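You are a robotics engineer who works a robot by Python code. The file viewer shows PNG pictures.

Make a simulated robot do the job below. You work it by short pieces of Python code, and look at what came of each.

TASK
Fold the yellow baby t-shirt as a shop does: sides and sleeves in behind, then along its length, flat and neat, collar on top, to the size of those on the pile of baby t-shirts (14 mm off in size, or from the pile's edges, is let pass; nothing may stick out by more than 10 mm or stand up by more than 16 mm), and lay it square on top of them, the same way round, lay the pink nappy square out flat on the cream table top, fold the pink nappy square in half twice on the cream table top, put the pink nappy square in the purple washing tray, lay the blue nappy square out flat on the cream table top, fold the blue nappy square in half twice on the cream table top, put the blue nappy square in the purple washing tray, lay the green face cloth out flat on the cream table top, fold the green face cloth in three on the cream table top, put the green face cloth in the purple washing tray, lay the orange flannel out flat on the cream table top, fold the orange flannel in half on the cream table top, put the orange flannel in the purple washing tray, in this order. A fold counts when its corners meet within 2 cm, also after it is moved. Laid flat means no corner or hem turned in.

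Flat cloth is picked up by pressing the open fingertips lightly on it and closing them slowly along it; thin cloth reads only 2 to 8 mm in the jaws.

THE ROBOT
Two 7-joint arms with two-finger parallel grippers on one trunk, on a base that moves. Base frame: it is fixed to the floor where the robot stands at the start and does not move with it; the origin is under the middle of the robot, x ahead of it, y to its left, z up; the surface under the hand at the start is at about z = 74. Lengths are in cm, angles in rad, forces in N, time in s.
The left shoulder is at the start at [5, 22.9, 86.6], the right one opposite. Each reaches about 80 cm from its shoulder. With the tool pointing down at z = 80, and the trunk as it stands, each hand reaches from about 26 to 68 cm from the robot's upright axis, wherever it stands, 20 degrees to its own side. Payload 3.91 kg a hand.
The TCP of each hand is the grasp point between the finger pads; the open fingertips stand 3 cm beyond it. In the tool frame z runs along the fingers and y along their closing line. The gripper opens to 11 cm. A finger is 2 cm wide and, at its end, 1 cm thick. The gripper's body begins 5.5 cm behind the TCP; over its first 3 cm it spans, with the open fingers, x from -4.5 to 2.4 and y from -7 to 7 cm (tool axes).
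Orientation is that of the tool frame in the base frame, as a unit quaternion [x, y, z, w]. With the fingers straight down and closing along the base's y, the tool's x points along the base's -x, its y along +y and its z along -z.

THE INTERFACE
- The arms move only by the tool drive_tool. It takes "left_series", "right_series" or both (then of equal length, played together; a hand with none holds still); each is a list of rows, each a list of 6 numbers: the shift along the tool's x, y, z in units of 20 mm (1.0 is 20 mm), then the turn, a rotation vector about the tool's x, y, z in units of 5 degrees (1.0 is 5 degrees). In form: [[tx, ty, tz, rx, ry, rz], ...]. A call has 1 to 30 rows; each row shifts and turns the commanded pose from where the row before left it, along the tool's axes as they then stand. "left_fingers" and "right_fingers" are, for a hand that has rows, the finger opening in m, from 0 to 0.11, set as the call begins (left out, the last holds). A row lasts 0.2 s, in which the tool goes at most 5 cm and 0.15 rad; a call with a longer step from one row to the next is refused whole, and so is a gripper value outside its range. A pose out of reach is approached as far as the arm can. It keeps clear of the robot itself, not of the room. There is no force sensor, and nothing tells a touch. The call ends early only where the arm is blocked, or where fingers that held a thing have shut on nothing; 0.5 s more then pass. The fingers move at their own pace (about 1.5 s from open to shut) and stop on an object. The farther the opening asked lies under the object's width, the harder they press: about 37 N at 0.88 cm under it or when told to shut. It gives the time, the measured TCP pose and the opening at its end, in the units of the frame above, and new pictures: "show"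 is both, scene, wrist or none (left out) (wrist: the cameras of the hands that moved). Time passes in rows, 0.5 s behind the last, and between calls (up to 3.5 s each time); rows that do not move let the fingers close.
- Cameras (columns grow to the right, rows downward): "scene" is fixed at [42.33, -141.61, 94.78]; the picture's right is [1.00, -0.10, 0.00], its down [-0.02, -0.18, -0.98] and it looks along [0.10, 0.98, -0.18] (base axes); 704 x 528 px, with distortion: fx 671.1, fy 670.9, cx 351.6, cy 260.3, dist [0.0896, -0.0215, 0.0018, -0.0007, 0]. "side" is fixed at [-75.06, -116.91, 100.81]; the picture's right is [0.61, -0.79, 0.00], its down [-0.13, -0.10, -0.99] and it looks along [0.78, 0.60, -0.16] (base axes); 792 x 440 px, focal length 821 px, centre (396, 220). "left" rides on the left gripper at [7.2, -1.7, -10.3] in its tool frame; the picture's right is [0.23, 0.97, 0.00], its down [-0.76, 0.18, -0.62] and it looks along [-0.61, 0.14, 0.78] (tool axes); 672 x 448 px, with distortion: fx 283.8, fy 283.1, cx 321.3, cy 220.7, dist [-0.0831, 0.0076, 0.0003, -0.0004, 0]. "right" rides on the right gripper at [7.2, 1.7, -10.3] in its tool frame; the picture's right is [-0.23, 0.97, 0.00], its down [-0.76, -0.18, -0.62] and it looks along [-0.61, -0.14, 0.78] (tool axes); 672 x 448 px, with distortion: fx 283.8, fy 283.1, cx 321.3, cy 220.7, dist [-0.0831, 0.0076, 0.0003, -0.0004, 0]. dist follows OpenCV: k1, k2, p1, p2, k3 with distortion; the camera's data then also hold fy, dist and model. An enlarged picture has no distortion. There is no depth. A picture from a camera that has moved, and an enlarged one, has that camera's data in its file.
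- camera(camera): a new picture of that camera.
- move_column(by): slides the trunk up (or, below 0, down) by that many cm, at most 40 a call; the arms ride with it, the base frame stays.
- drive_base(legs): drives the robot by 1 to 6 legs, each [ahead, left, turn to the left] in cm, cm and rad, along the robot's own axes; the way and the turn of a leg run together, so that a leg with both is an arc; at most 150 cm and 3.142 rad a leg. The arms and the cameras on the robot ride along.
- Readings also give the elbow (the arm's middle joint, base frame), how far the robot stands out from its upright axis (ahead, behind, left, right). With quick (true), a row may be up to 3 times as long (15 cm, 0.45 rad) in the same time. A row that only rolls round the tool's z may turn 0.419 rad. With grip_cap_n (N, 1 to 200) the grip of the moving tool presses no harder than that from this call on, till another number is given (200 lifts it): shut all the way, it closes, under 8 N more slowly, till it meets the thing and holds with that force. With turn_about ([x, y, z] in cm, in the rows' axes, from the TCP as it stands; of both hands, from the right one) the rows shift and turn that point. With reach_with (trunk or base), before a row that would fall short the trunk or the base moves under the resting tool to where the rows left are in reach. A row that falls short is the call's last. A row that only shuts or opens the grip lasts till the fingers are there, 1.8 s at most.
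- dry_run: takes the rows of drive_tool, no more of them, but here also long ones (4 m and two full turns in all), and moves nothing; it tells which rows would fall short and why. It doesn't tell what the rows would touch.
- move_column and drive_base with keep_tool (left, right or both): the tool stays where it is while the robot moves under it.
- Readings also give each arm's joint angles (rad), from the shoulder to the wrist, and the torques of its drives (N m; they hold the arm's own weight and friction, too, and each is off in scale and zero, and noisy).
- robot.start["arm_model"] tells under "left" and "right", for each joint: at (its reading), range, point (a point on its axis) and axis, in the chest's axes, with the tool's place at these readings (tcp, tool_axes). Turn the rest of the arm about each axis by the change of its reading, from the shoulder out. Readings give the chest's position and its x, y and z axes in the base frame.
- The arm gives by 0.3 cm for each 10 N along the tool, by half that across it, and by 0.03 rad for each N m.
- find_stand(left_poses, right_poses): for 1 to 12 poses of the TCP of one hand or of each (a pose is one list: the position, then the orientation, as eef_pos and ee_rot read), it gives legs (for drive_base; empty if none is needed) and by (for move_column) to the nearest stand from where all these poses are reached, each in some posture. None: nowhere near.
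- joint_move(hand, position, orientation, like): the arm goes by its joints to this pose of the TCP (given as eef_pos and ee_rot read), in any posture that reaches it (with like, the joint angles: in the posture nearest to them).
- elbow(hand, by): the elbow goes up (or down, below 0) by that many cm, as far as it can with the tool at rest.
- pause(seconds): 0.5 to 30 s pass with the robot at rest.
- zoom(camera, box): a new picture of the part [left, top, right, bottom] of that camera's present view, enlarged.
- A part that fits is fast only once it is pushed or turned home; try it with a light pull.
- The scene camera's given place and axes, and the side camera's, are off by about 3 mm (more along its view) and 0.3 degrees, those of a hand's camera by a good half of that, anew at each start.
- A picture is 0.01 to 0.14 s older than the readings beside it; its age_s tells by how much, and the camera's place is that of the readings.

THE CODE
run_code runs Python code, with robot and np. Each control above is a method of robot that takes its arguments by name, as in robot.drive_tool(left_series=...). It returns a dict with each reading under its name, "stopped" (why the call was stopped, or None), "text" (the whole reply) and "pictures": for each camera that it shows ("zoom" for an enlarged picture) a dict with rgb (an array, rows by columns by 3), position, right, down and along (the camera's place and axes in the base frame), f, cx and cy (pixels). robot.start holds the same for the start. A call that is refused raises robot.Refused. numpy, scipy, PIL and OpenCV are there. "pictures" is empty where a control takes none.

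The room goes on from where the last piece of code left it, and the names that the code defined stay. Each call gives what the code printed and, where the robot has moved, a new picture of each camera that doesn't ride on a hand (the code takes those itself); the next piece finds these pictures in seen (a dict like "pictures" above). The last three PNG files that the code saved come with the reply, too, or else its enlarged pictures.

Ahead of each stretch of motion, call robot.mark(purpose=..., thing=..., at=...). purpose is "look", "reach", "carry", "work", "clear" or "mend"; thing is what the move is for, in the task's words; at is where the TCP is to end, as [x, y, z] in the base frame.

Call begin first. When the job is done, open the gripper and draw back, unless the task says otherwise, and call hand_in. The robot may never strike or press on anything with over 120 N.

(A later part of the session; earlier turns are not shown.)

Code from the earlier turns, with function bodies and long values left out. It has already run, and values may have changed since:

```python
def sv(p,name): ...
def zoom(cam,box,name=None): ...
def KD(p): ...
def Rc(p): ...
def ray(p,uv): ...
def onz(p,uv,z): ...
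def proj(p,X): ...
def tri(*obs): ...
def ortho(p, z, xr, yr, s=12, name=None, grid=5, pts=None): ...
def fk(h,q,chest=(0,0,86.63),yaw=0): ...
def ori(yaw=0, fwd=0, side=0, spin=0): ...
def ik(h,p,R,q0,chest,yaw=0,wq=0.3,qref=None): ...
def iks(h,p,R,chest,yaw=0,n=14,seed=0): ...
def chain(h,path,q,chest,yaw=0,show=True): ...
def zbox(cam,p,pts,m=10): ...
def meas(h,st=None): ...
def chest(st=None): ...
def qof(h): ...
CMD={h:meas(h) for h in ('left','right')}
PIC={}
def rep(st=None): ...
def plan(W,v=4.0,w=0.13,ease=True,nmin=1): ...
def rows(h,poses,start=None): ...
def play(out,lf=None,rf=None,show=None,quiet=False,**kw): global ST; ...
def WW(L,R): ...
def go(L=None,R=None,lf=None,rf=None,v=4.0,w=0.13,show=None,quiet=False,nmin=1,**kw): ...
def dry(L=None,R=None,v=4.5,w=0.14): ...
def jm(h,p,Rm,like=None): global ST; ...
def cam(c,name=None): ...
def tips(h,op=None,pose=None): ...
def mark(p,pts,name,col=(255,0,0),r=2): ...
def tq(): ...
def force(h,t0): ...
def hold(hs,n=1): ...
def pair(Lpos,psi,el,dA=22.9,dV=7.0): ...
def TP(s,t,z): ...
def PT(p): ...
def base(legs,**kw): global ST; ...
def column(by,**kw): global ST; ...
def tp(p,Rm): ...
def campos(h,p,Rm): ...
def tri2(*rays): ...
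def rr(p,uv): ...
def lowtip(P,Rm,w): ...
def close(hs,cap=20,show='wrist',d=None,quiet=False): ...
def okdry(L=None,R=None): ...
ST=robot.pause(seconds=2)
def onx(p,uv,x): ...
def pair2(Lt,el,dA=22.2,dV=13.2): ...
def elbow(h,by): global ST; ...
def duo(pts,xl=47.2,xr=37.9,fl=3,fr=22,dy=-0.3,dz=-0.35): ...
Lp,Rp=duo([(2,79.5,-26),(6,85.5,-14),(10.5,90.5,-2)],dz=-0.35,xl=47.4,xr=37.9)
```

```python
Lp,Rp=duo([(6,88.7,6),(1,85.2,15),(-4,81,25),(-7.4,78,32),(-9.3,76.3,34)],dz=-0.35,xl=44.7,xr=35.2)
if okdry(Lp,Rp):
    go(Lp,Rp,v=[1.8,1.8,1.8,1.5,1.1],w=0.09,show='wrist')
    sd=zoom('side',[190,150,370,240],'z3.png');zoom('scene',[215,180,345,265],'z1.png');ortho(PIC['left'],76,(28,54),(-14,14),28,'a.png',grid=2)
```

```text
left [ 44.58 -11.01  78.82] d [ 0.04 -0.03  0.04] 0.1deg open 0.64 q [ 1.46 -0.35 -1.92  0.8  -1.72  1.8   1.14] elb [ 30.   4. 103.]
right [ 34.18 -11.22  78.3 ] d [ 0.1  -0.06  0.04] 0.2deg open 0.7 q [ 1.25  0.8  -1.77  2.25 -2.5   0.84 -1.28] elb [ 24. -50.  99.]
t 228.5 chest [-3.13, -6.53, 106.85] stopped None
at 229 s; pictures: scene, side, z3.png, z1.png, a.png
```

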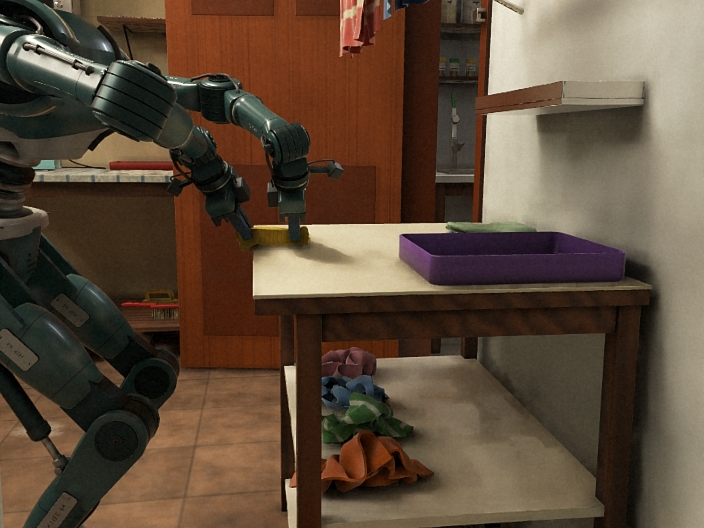

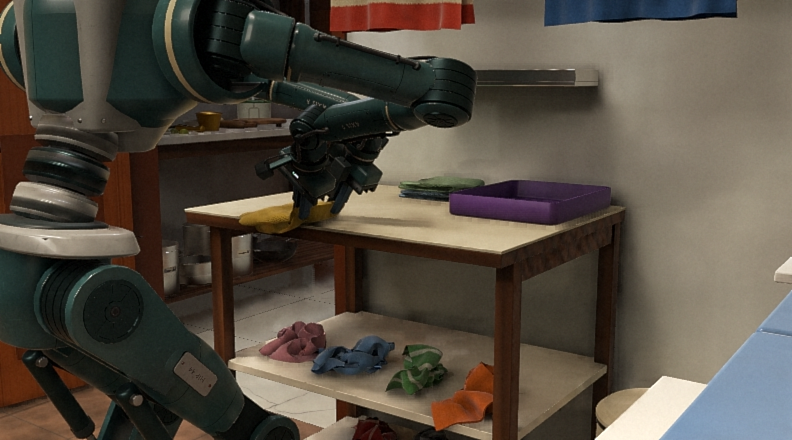

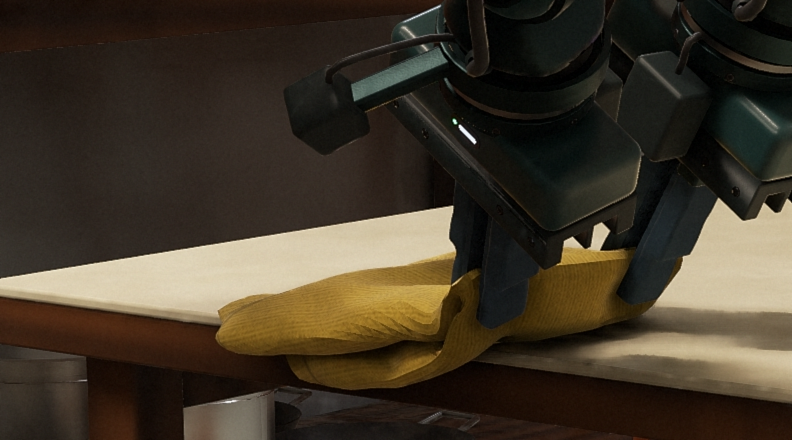

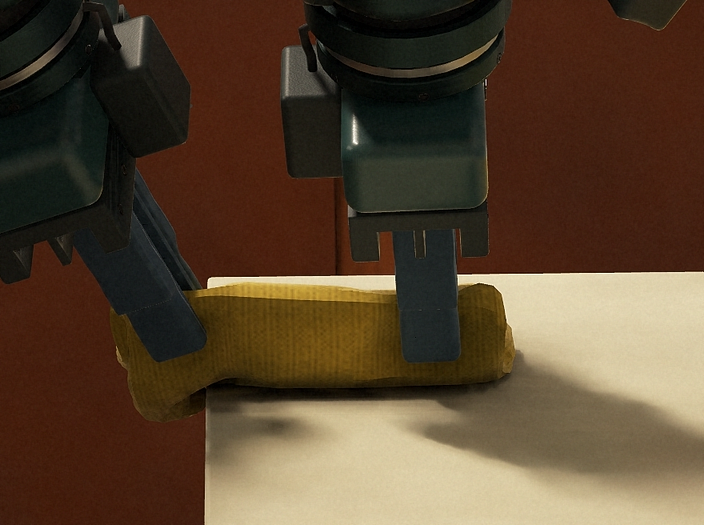

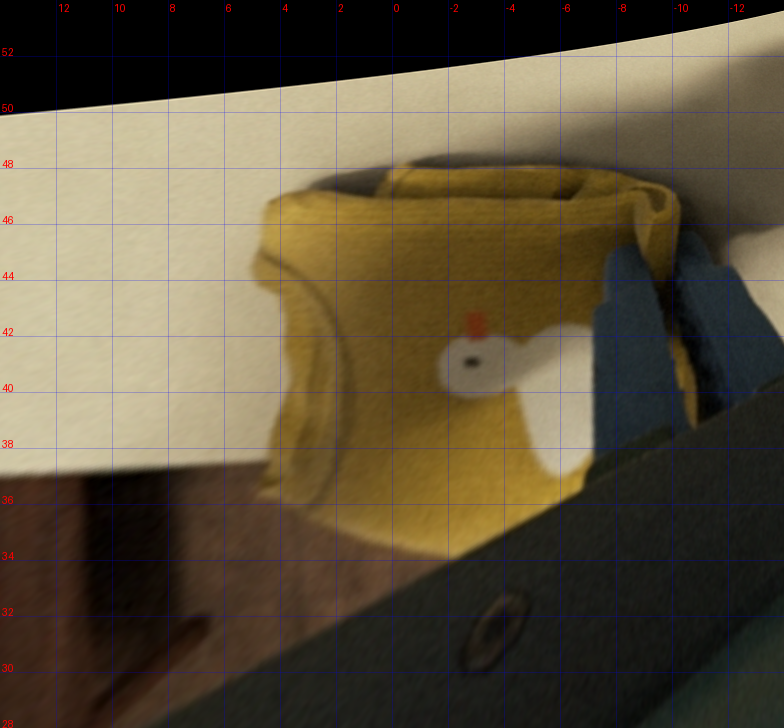

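```python
for by in (-6.5,-20):
    print('base y',by); chain('left',[tp((43.5,-9.3,76.5),ori(spin=180,fwd=30,side=28)),tp((42.3,-9.3,76.5),ori(spin=180,fwd=55,side=25)),tp((44,2,91),ori(spin=180,fwd=55,side=0))],qof('left'),(-3.1,by,106.8))
for bx,by in ((11,-20),(11,-14)):
    print('base',bx,by); chain('left',[tp((60,5,92),ori(spin=180,fwd=55)),tp((85.7,5,92),ori(spin=180,fwd=55)),tp((85.7,-5.5,86),ori(spin=180,fwd=55,side=12)),tp((85.7,-14.7,80.2),ori(spin=180,fwd=55,side=20))],np.array([1.4,0.8,-1.6,2.2,-2.5,1.2,1.3]),(bx,by,106.8))
```

```text
base y -6.5
[ 42. -11.  79.] [ 1.55 -0.17 -1.99  1.46 -2.04  1.66  1.58] err 0.0 0.0 elb [ 32.   9. 105.]
[ 40. -10.  78.] [ 1.55 -0.19 -2.18  1.73 -2.44  1.73  1.91] err 0.0 0.0 elb [ 32.   9. 105.]
[42.  2. 93.] [ 1.92  0.49 -2.03  2.31 -2.47  1.47  2.  ] err 0.0 0.0 elb [ 29.  29. 116.]
base y -20
[ 42. -11.  79.] [ 1.64  0.22 -2.09  1.87 -2.14  1.59  1.64] err 0.0 0.0 elb [ 33.   8. 108.]
[ 40. -10.  78.] [ 1.65  0.15 -2.36  2.09 -2.61  1.68  2.03] err 0.0 0.0 elb [ 33.   6. 108.]
[42.  2. 93.] [ 1.72  1.13 -1.87  2.45 -2.64  1.28  1.55] err 0.0 0.0 elb [ 17.  30. 108.]
base 11 -20
[58.  5. 94.] [ 1.46  1.24 -1.54  2.39 -2.57  1.21  1.34] err 0.0 0.0 elb [ 28.  32. 106.]
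[83.  5. 94.] [ 1.59  0.65 -1.68  1.25 -2.26  0.76  0.95] err 0.0 0.0 elb [ 42.  20. 107.]
[83. -6. 88.] [ 1.62  0.31 -1.96  1.14 -2.42  0.87  1.24] err 0.0 0.0 elb [ 46.  11. 107.]
[ 83. -15.  82.] [ 1.48 -0.05 -2.05  0.77 -2.42  0.91  1.23] err 0.0 0.0 elb [ 47.  -1. 103.]
base 11 -14
[58.  5. 94.] [ 1.66  1.   -1.75  2.38 -2.59  1.35  1.55] err 0.0 0.0 elb [ 34.  34. 108.]
[83.  5. 94.] [ 1.66  0.52 -1.79  1.25 -2.28  0.79  1.12] err 0.0 0.0 elb [ 44.  23. 109.]
[83. -6. 88.] [ 1.62  0.15 -1.98  1.03 -2.37  0.9   1.27] err 0.0 0.0 elb [ 47.  12. 107.]
[ 83. -15.  82.] [ 1.38 -0.29 -1.97  0.41 -2.4   0.88  1.08] err 0.0 0.0 elb [ 44.  -2. 101.]
at 229 s; pictures: none, as the robot has not moved
```

```python
import inspect
rep()
```

```text
left [ 44.58 -11.01  78.82] d [ 0.04 -0.03  0.04] 0.1deg open 0.64 q [ 1.46 -0.35 -1.92  0.8  -1.72  1.8   1.14] elb [ 30.   4. 103.]
right [ 34.18 -11.22  78.3 ] d [ 0.1  -0.06  0.04] 0.2deg open 0.7 q [ 1.25  0.8  -1.77  2.25 -2.5   0.84 -1.28] elb [ 24. -50.  99.]
t 228.5 chest [-3.13, -6.53, 106.85] stopped None
at 229 s; pictures: none, as the robot has not moved
```

```python
rep()
pl=cam('left','l.png'); pr=cam('right','r.png'); ps=cam('scene'); 
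z=zoom('scene',[230,200,470,380],'s.png')
print(ST.keys())
```

```text
left [ 44.58 -11.01  78.82] d [ 0.04 -0.03  0.04] 0.1deg open 0.64 q [ 1.46 -0.35 -1.92  0.8  -1.72  1.8   1.14] elb [ 30.   4. 103.]
right [ 34.18 -11.22  78.3 ] d [ 0.1  -0.06  0.04] 0.2deg open 0.7 q [ 1.25  0.8  -1.77  2.25 -2.5   0.84 -1.28] elb [ 24. -50.  99.]
t 228.5 chest [-3.13, -6.53, 106.85] stopped None
dict_keys(['stopped', 'text', 'clock', 'left_eef_pos', 'left_ee_rot', 'left_opening', 'left_joint angles', 'left_joint torques', 'left_elbow', 'right_eef_pos', 'right_ee_rot', 'right_opening', 'right_joint angles', 'right_joint torques', 'right_elbow', "left joints allow a turn about the tool's z of", "right joints allow a turn about the tool's z of", 'trunk travel left (down, up)', 'robot x, y, heading', 'stands out', 'chest position', 'chest axes', 'pictures'])
at 229 s; pictures: l.png, r.png, s.png
```

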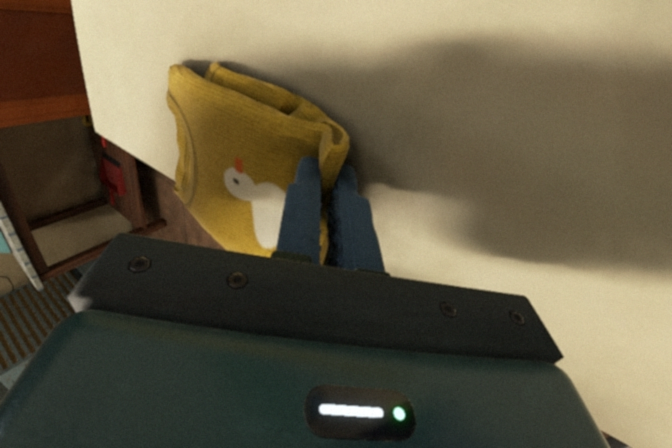

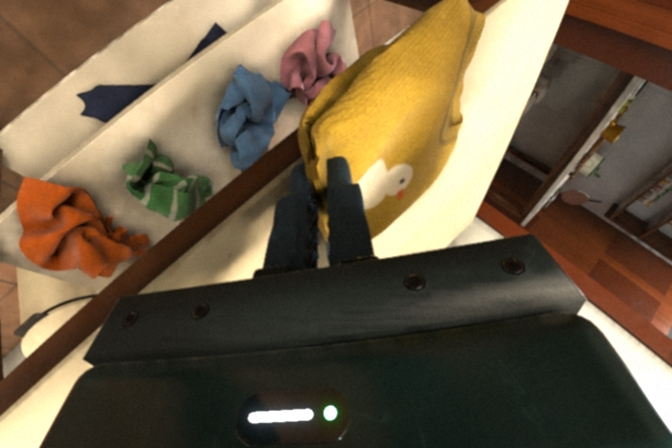

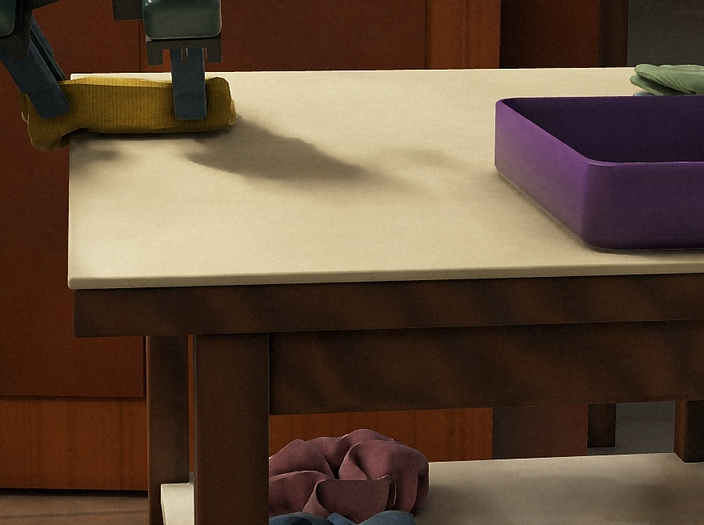

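```python
shelfR=pr
zR1=zoom('right',[200,0,380,180],'a.png')
zR2=zoom('right',[0,120,230,290],'b.png')
ortho(pr,42,(30,75),(-55,25),s=12,name='c.png');
```

```text
at 229 s; pictures: a.png, b.png, c.png
```

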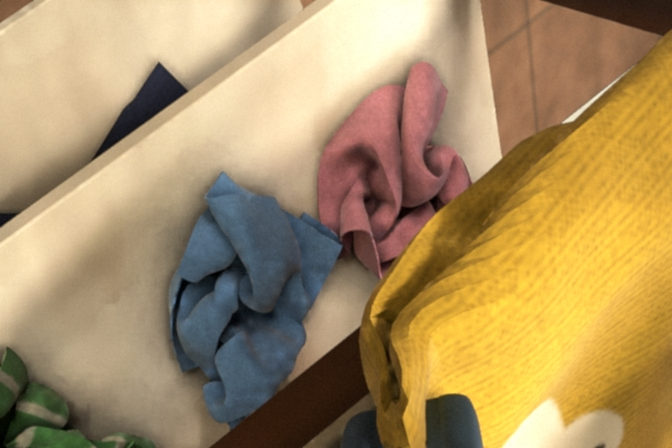

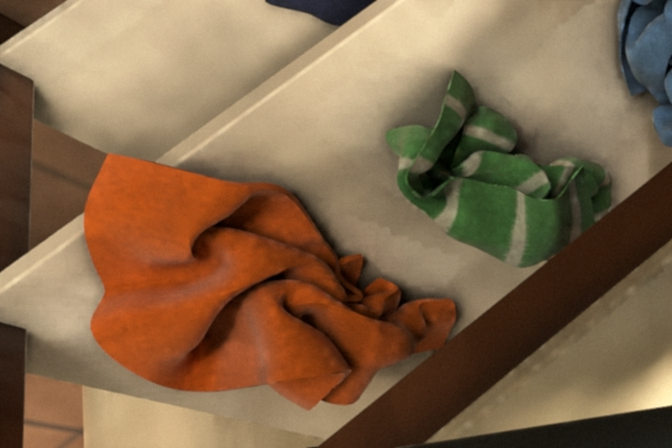

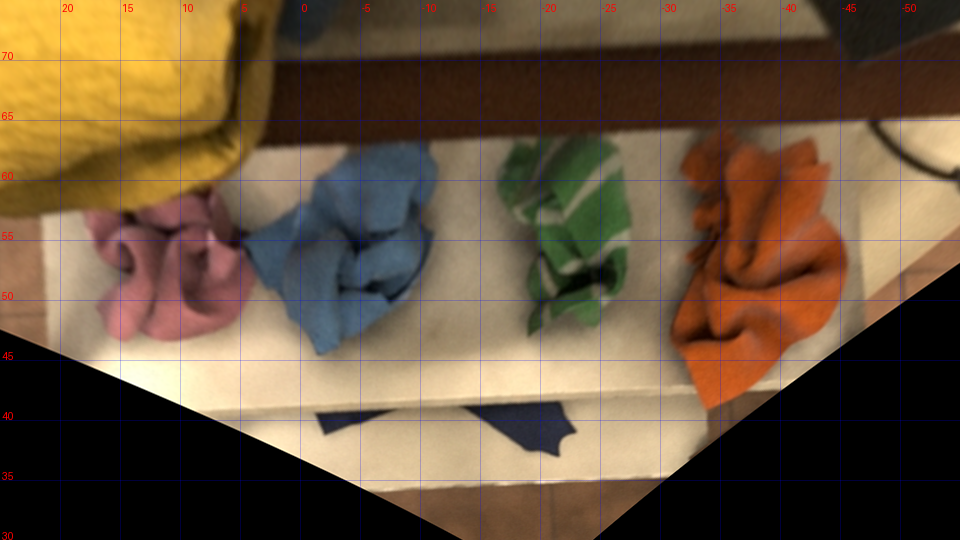

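```python
Rr=ori(spin=0,fwd=22,side=34)
p0=CMD['right'][0]
wR=[(p0-1.0*Rr[:,2]+np.array([0,0,0.1]),Rr),(p0-5*Rr[:,2],Rr),tp((26,-27,88),ori(spin=-40,fwd=25,side=20))]
print(okdry(R=wR))
```

```text
right hand would fall short: row 3, 4, 5, 6, 7 (row 3: joint 4 at its end (1 is at the shoulder); short by 1.0 cm and 0.035 rad; the last pose is in reach with the trunk moved by -20.0 cm; with reach_with the robot looks for a place from which the rows are in reach)
False
at 229 s; pictures: scene, side
```

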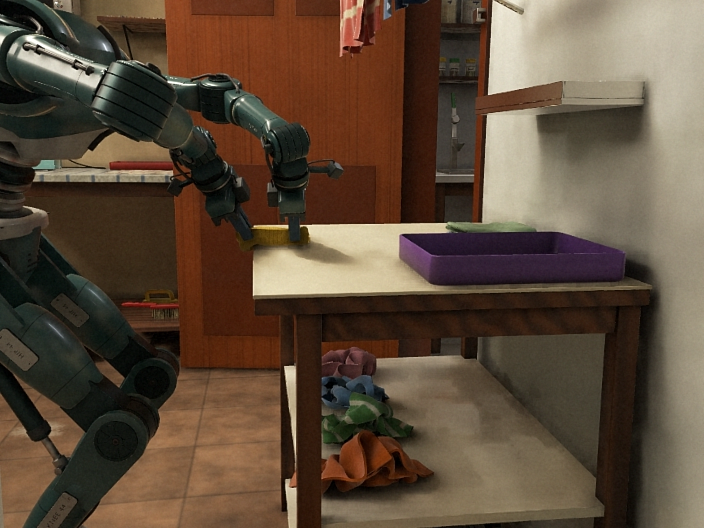

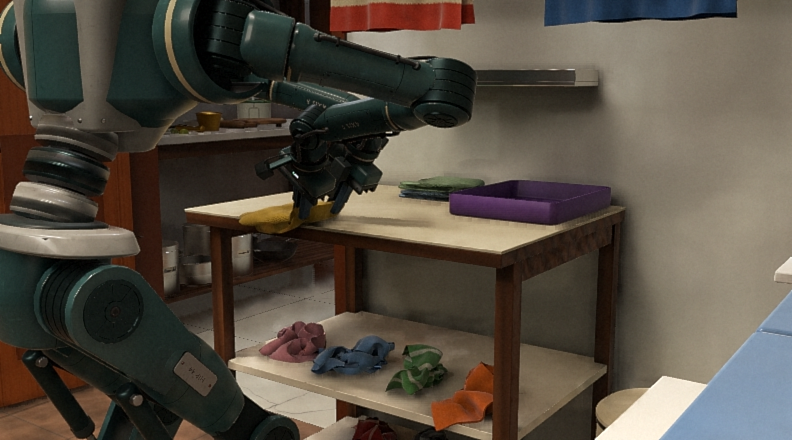

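```python
wR=[(p0-1.0*Rr[:,2]+np.array([0,0,0.1]),Rr),(p0-4*Rr[:,2]+np.array([0.5,0,0]),ori(spin=0,fwd=18,side=32)),tp((33,-34,84),ori(spin=-45,fwd=5,side=12))]
if okdry(R=wR):
    robot.mark(purpose='clear',thing='yellow baby t-shirt',at=list(wR[-1][0]))
    play(hold(['right'],2),rf=3.0,quiet=True,grip_cap_n=200)
    go(R=wR,v=[1.0,2.5,4.0])
    pl=cam('left','l.png'); z=zoom('scene',[220,195,340,285],'s.png'); z2=zoom('side',[220,170,380,260],'d.png')
```

```text
left [ 44.61 -10.96  78.84] d [0.07 0.02 0.06] 0.2deg open 0.64 q [ 1.46 -0.35 -1.92  0.8  -1.72  1.8   1.15] elb [ 30.   4. 103.]
right [ 32.86 -34.67  86.95] d [ 0.12 -0.05  0.03] 0.2deg open 3.0 q [ 1.6   1.39 -1.65  2.22 -1.52  1.31 -1.53] elb [ 10. -60. 107.]
t 232.2 chest [-3.12, -6.51, 106.88] stopped None
at 232 s; pictures: scene, side, l.png, s.png, d.png
```

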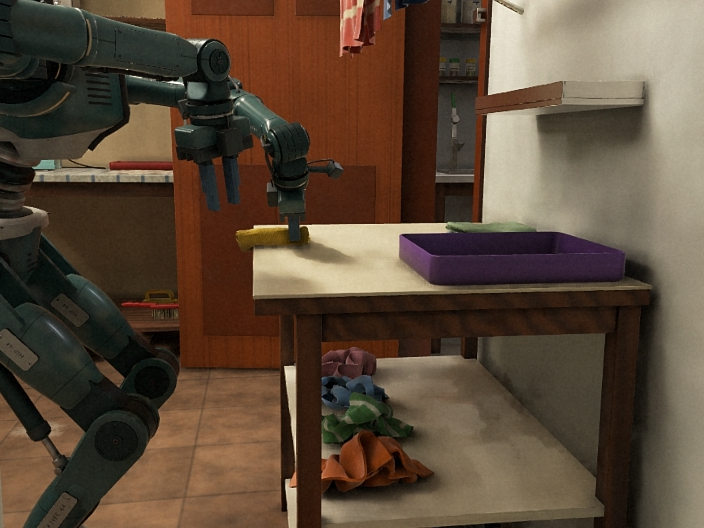

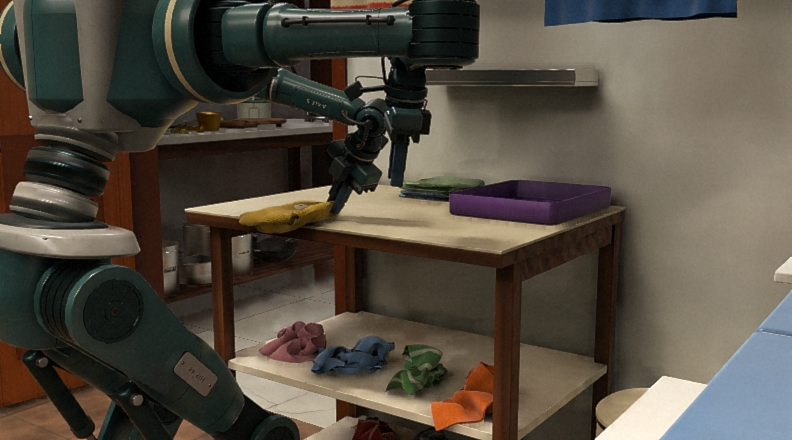

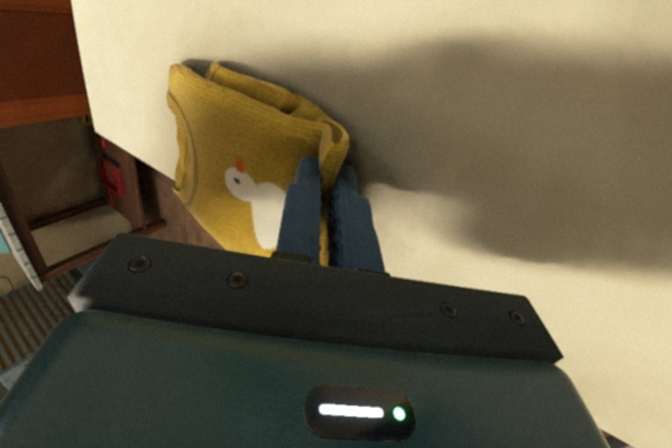

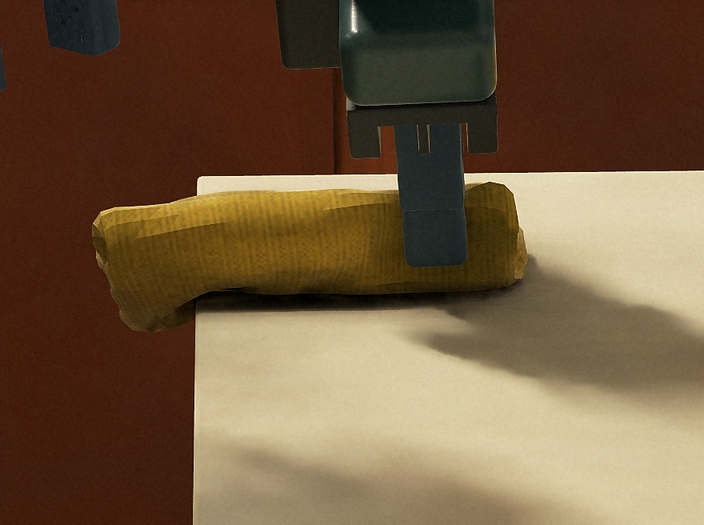

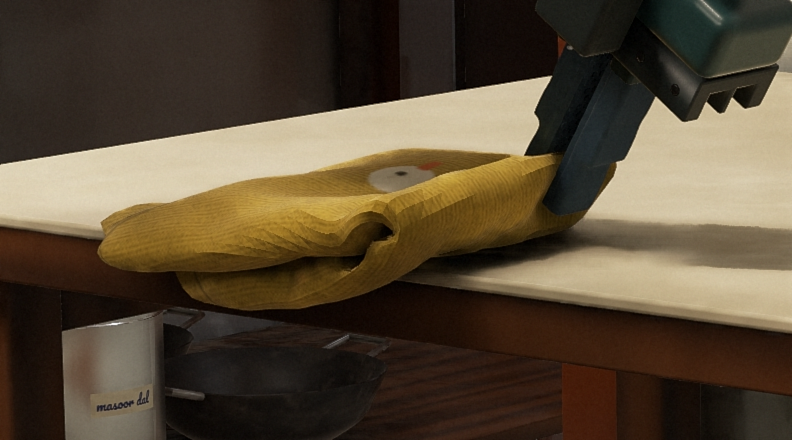

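```python
Rg=ori(spin=180,fwd=55,side=25)
wL=[tp((44.1,-9.45,77.1),ori(spin=180,fwd=18,side=32)),tp((43.0,-9.5,77.3),ori(spin=180,fwd=42,side=28)),tp((42.35,-9.35,76.5),Rg)]
if okdry(L=wL):
    robot.mark(purpose='reach',thing='yellow baby t-shirt',at=list(wL[-1][0]))
    play(hold(['left'],1),lf=3.0,quiet=True,grip_cap_n=200)
    go(L=wL,v=2.0,w=0.12)
    pl=cam('left','l.png'); z=zoom('scene',[220,195,340,285],'s.png'); z2=zoom('side',[220,170,380,260],'d.png')
```

```text
left [ 39.96 -10.12  78.05] d [ 0.07 -0.04 -0.01] 0.3deg open 3.05 q [ 1.59 -0.22 -2.22  1.72 -2.39  1.68  1.95] elb [ 32.   8. 106.]
right [ 32.86 -34.63  86.93] d [ 0.12 -0.01  0.01] 0.2deg open 3.0 q [ 1.6   1.38 -1.65  2.22 -1.52  1.31 -1.52] elb [ 10. -60. 107.]
t 235.5 chest [-3.12, -6.52, 106.88] stopped None
at 235 s; pictures: scene, side, l.png, s.png, d.png
```

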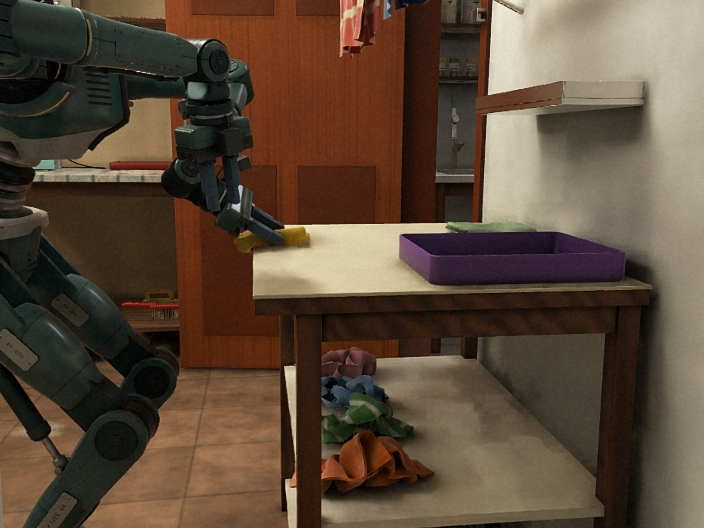

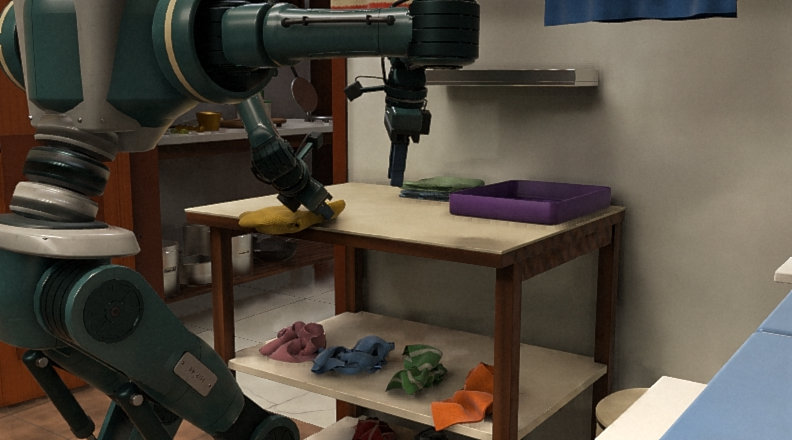

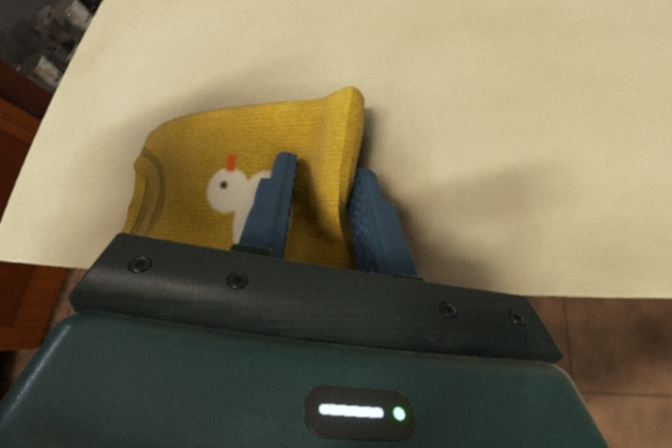

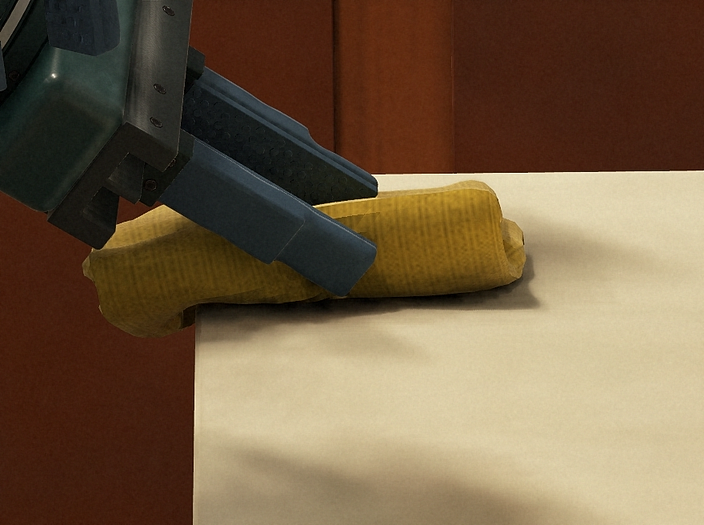

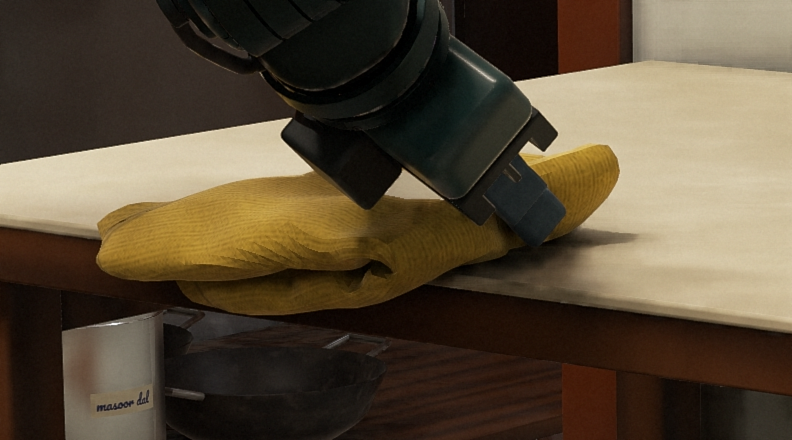

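```python
close(['left'],cap=30,d={'left':(0,-0.3,-0.2)})
pl=cam('left','l.png'); z=zoom('scene',[220,195,340,285],'s.png'); z2=zoom('side',[220,170,380,260],'d.png')
```

```text
left [ 39.94 -10.36  77.92] d [0.05 0.02 0.06] 0.3deg open 0.59 q [ 1.59 -0.23 -2.22  1.71 -2.39  1.69  1.95] elb [ 32.   8. 106.]
right [ 32.84 -34.63  86.94] d [ 0.1  -0.01  0.02] 0.2deg open 3.0 q [ 1.6   1.38 -1.65  2.22 -1.52  1.31 -1.52] elb [ 10. -60. 107.]
t 238.1 chest [-3.14, -6.52, 106.88] stopped None
at 238 s; pictures: scene, side, l.png, s.png, d.png
```

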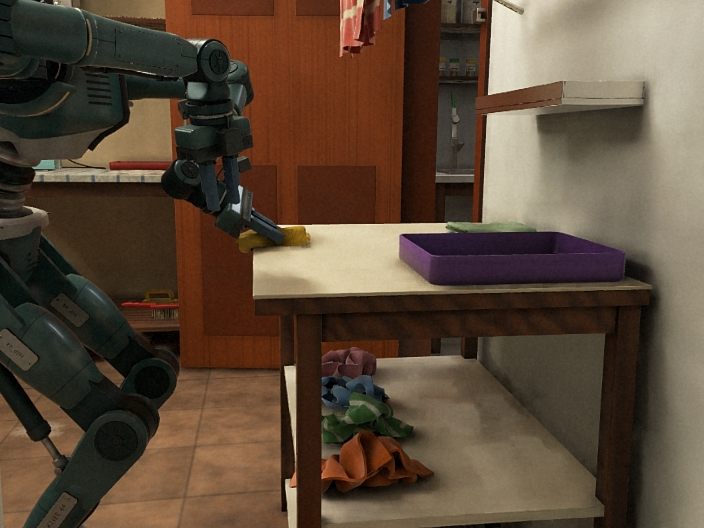

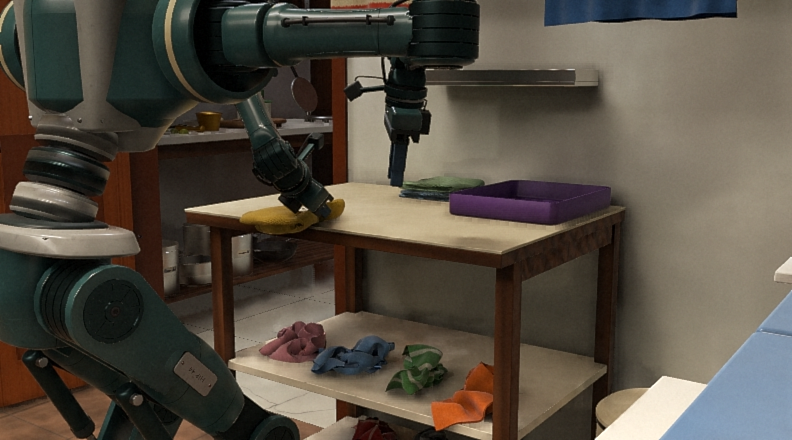

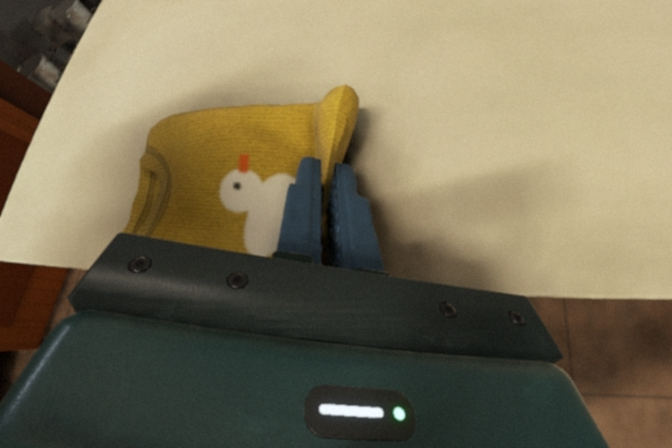

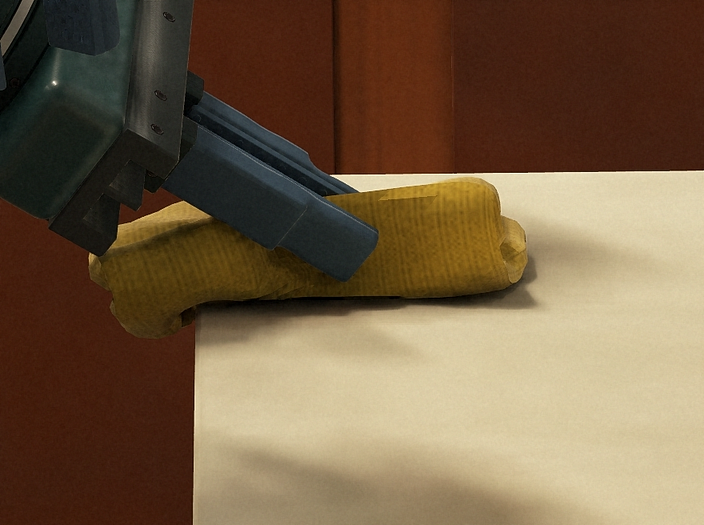

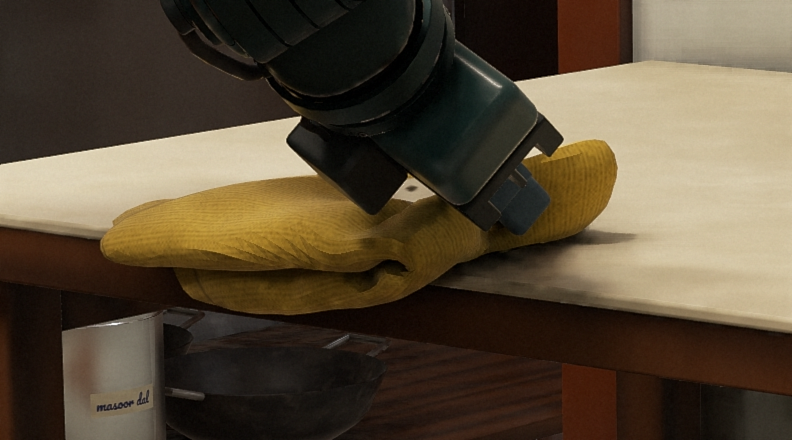

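```python
wL=[tp((42.6,-9.0,80),ori(spin=180,fwd=55,side=22)),tp((43.3,-6.5,85),ori(spin=180,fwd=55,side=15)),tp((44.8,-2.5,89.5),ori(spin=180,fwd=55,side=6)),tp((47,2.0,92),ori(spin=180,fwd=55,side=0))]
if okdry(L=wL):
    robot.mark(purpose='carry',thing='yellow baby t-shirt',at=list(wL[-1][0]))
    go(L=wL,v=1.8,w=0.1)
    pl=cam('left','l.png'); z=zoom('scene',[200,120,380,270],'s.png'); z2=zoom('side',[200,80,440,240],'d.png')
```

```text
left [44.64  1.92 93.69] d [ 0.1  -0.08 -0.03] 0.4deg open 0.56 q [ 1.95  0.5  -2.02  2.22 -2.44  1.37  1.93] elb [ 28.  30. 116.]
right [ 32.86 -34.65  86.94] d [ 0.12 -0.03  0.02] 0.2deg open 3.0 q [ 1.6   1.39 -1.65  2.22 -1.52  1.31 -1.52] elb [ 10. -60. 107.]
t 241.4 chest [-3.11, -6.53, 106.74] stopped None
at 243 s; pictures: scene, side, l.png, s.png, d.png
```

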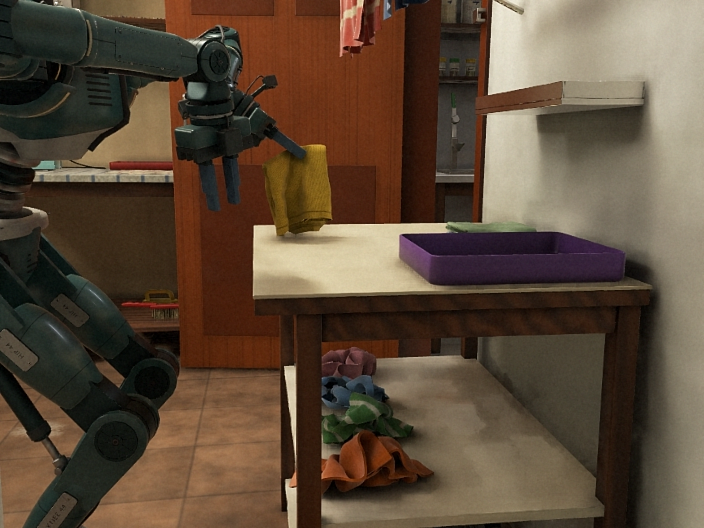

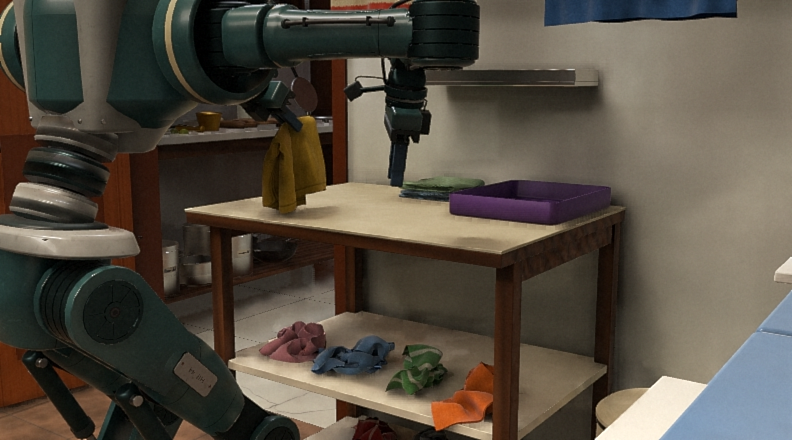

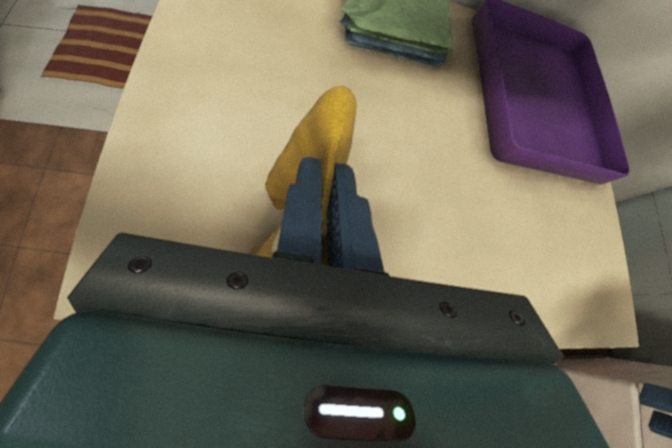

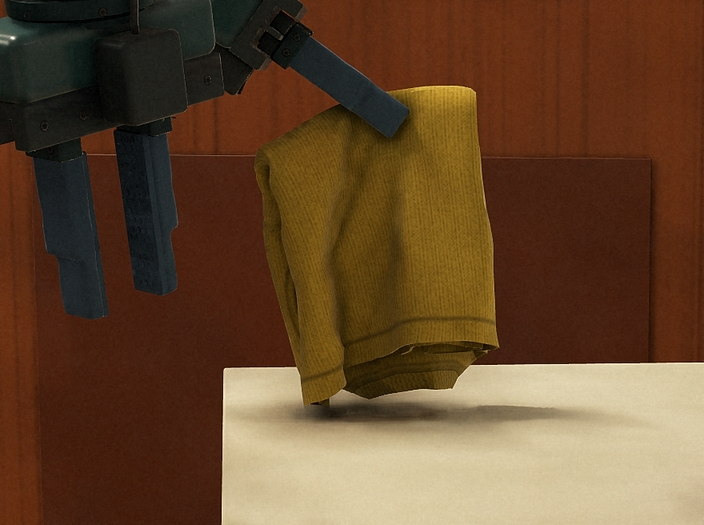

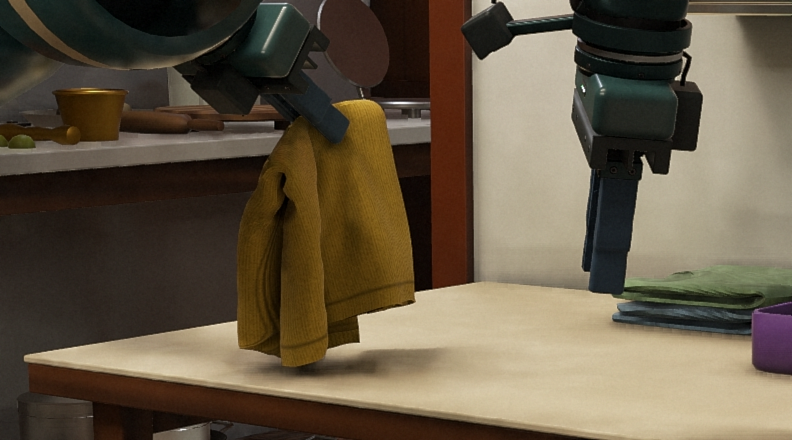

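```python
q=qof('left')
for ch in [(11,-20,106.8),(11,-20,100.8)]:
    print(ch)
    path=[tp(p,ori(yaw=2.4,spin=180,fwd=55,side=s)) for p,s in [((61,-11.5,92),0),((68,-2,92),0),((77,4,92),0),((85.2,5,92),0),((85.4,0,89.5),5),((85.6,-5.5,86),10),((85.8,-10.5,82.7),15),((86,-14.7,80.2),20)]]
    res=chain('left',path,q,np.array(ch))
    for (qq,pts,p,R) in res: print('   wrist',pts[5].round(1),'cam',(p+R@np.array([7.2,-1.7,-10.3])).round(1))
pile0=PIC['left']
zp=zoom('left',[320,0,480,90],'a.png')
```

```text
(11, -20, 106.8)
[ 59. -12.  94.] [ 1.93  0.48 -2.01  2.21 -2.42  1.43  1.96] err 0.0 0.0 elb [ 43.  16. 116.]
[66. -2. 94.] [ 1.82  0.81 -1.94  2.07 -2.51  1.19  1.6 ] err 0.0 0.0 elb [ 38.  24. 112.]
[75.  4. 94.] [ 1.73  0.83 -1.85  1.71 -2.42  0.93  1.31] err 0.0 0.0 elb [ 38.  24. 110.]
[83.  5. 94.] [ 1.67  0.64 -1.81  1.28 -2.26  0.76  1.08] err 0.0 0.0 elb [ 42.  20. 109.]
[83. -0. 91.] [ 1.66  0.49 -1.89  1.25 -2.36  0.83  1.21] err 0.0 0.0 elb [ 44.  16. 109.]
[83. -6. 88.] [ 1.63  0.3  -1.99  1.14 -2.4   0.88  1.3 ] err 0.0 0.0 elb [ 46.  10. 108.]
[ 83. -11.  84.] [ 1.56  0.1  -2.04  0.95 -2.4   0.91  1.31] err 0.0 0.0 elb [ 47.   4. 106.]
[ 84. -15.  82.] [ 1.46 -0.1  -2.04  0.69 -2.4   0.93  1.22] err 0.0 0.0 elb [ 46.  -2. 103.]
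   wrist [ 43.  -12.3 104.6] cam [ 54.2 -10.1 105.5]
   wrist [ 50.   -2.8 104.6] cam [ 61.2  -0.6 105.5]
   wrist [ 59.    3.2 104.6] cam [ 70.2   5.4 105.5]
   wrist [ 67.2   4.2 104.6] cam [ 78.4   6.4 105.5]
   wrist [ 67.4  -1.9 102.1] cam [ 78.6   0.2 103.1]
   wrist [67.7 -8.4 98.4] cam [78.9 -6.5 99.6]
   wrist [ 67.9 -14.5  94.9] cam [ 79.1 -12.6  96.2]
   wrist [ 68.2 -19.8  92.1] cam [ 79.4 -18.   93.5]
(11, -20, 100.8)
[ 59. -12.  94.] [ 2.06  0.51 -1.92  2.2  -2.25  1.42  1.85] err 0.0 0.0 elb [ 41.  16. 113.]
[66. -2. 94.] [ 1.94  0.82 -1.87  2.07 -2.33  1.22  1.49] err 0.0 0.0 elb [ 37.  24. 108.]
[75.  4. 94.] [ 1.83  0.83 -1.8   1.7  -2.27  0.99  1.19] err 0.0 0.0 elb [ 38.  24. 106.]
[83.  5. 94.] [ 1.76  0.64 -1.76  1.28 -2.14  0.84  0.96] err 0.0 0.0 elb [ 42.  20. 105.]
[83. -0. 91.] [ 1.75  0.51 -1.83  1.26 -2.24  0.9   1.08] err 0.0 0.0 elb [ 44.  16. 105.]
[83. -6. 88.] [ 1.72  0.33 -1.92  1.18 -2.31  0.94  1.19] err 0.0 0.0 elb [ 46.  11. 105.]
[ 83. -11.  84.] [ 1.66  0.14 -1.98  1.03 -2.33  0.98  1.22] err 0.0 0.0 elb [ 47.   5. 103.]
[ 84. -15.  82.] [ 1.58 -0.04 -2.    0.82 -2.34  1.01  1.16] err 0.0 0.0 elb [ 47.  -0. 100.]
   wrist [ 43.  -12.3 104.6] cam [ 54.2 -10.1 105.5]
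   wrist [ 50.   -2.8 104.6] cam [ 61.2  -0.6 105.5]
   wrist [ 59.    3.2 104.6] cam [ 70.2   5.4 105.5]
   wrist [ 67.2   4.2 104.6] cam [ 78.4   6.4 105.5]
   wrist [ 67.4  -1.9 102.1] cam [ 78.6   0.2 103.1]
   wrist [67.7 -8.4 98.4] cam [78.9 -6.5 99.6]
   wrist [ 67.9 -14.5  94.9] cam [ 79.1 -12.6  96.2]
   wrist [ 68.2 -19.8  92.1] cam [ 79.4 -18.   93.5]
at 243 s; pictures: a.png
```

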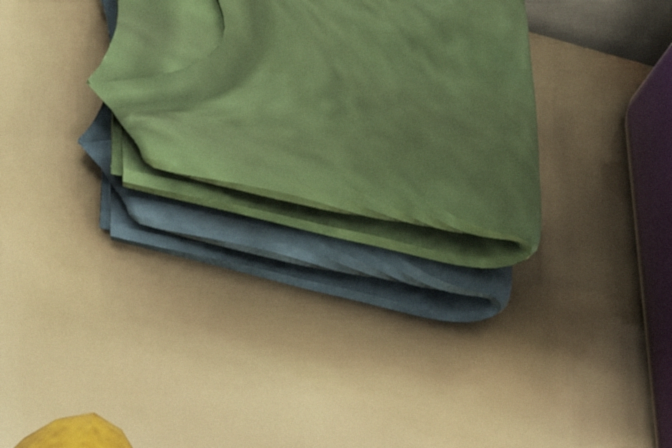

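```python
robot.mark(purpose='carry',thing='yellow baby t-shirt',at=[83.0,5,93.7])
base([[14.0,-13.0,0]])
wL=[tp((68,-2,92.3),ori(yaw=1,spin=180,fwd=55)),tp((77,3.5,92.5),ori(yaw=2,spin=180,fwd=55)),tp((85.6,4.5,92.6),ori(yaw=2.4,spin=180,fwd=55))]
print(okdry(L=wL))
```

```text
[11.26, -19.51, 0.005] [50.0, 30.0, 43.0, 59.0]
left [ 58.67 -11.02  93.67] d [0. 0. 0.] 0.0deg open 0.56 q [ 1.95  0.5  -2.02  2.22 -2.44  1.37  1.93] elb [ 42.  17. 116.]
right [ 46.89 -47.62  86.92] d [0. 0. 0.] 0.0deg open 3.0 q [ 1.6   1.38 -1.65  2.22 -1.52  1.31 -1.52] elb [ 24. -72. 107.]
t 244.9 chest [10.93, -19.48, 106.73] stopped None
True
at 245 s; pictures: scene, side
```

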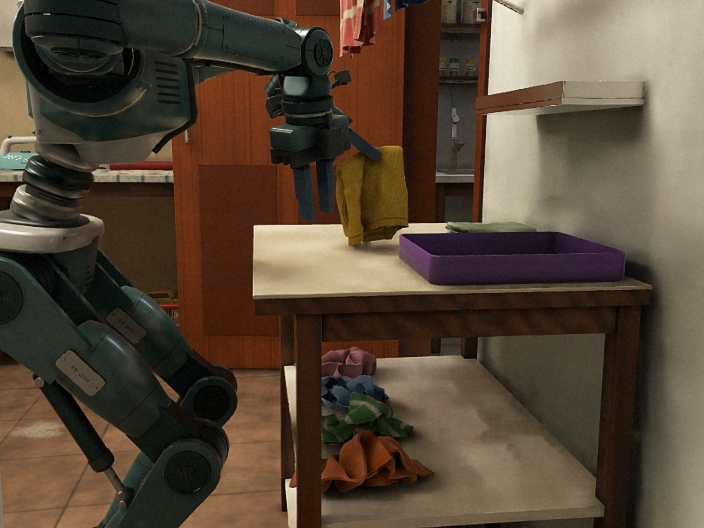

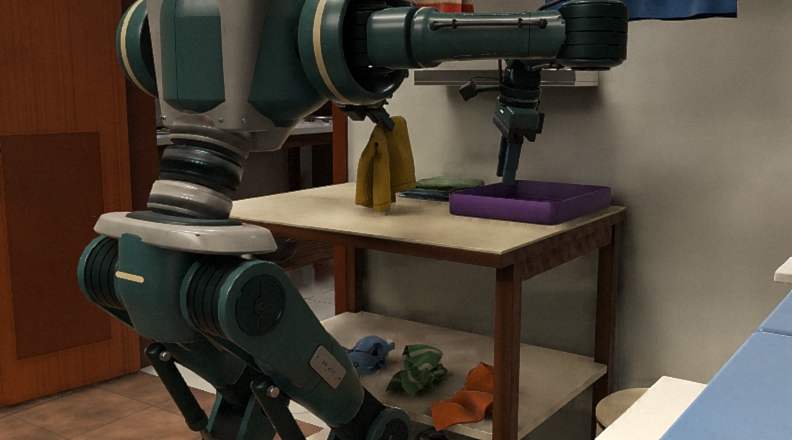

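```python
pile1=cam('left')
go(L=wL,v=3.0,w=0.1)
pile2=cam('left','l.png')
ortho(pile2,77.8,(70,98),(-24,12),s=22,name='a.png',grid=2)
z=zoom('scene',[400,110,580,260],'s.png')
```

```text
left [83.22  4.36 94.31] d [ 0.08 -0.04 -0.01] 0.3deg open 0.56 q [ 1.85  0.55 -2.12  1.25 -2.15  0.64  1.23] elb [ 42.  18. 113.]
right [ 46.92 -47.64  86.93] d [ 0.03 -0.02  0.01] 0.0deg open 3.0 q [ 1.6   1.38 -1.65  2.22 -1.52  1.31 -1.52] elb [ 24. -72. 107.]
t 249.8 chest [10.94, -19.5, 106.77] stopped None
at 251 s; pictures: scene, side, l.png, a.png, s.png
```

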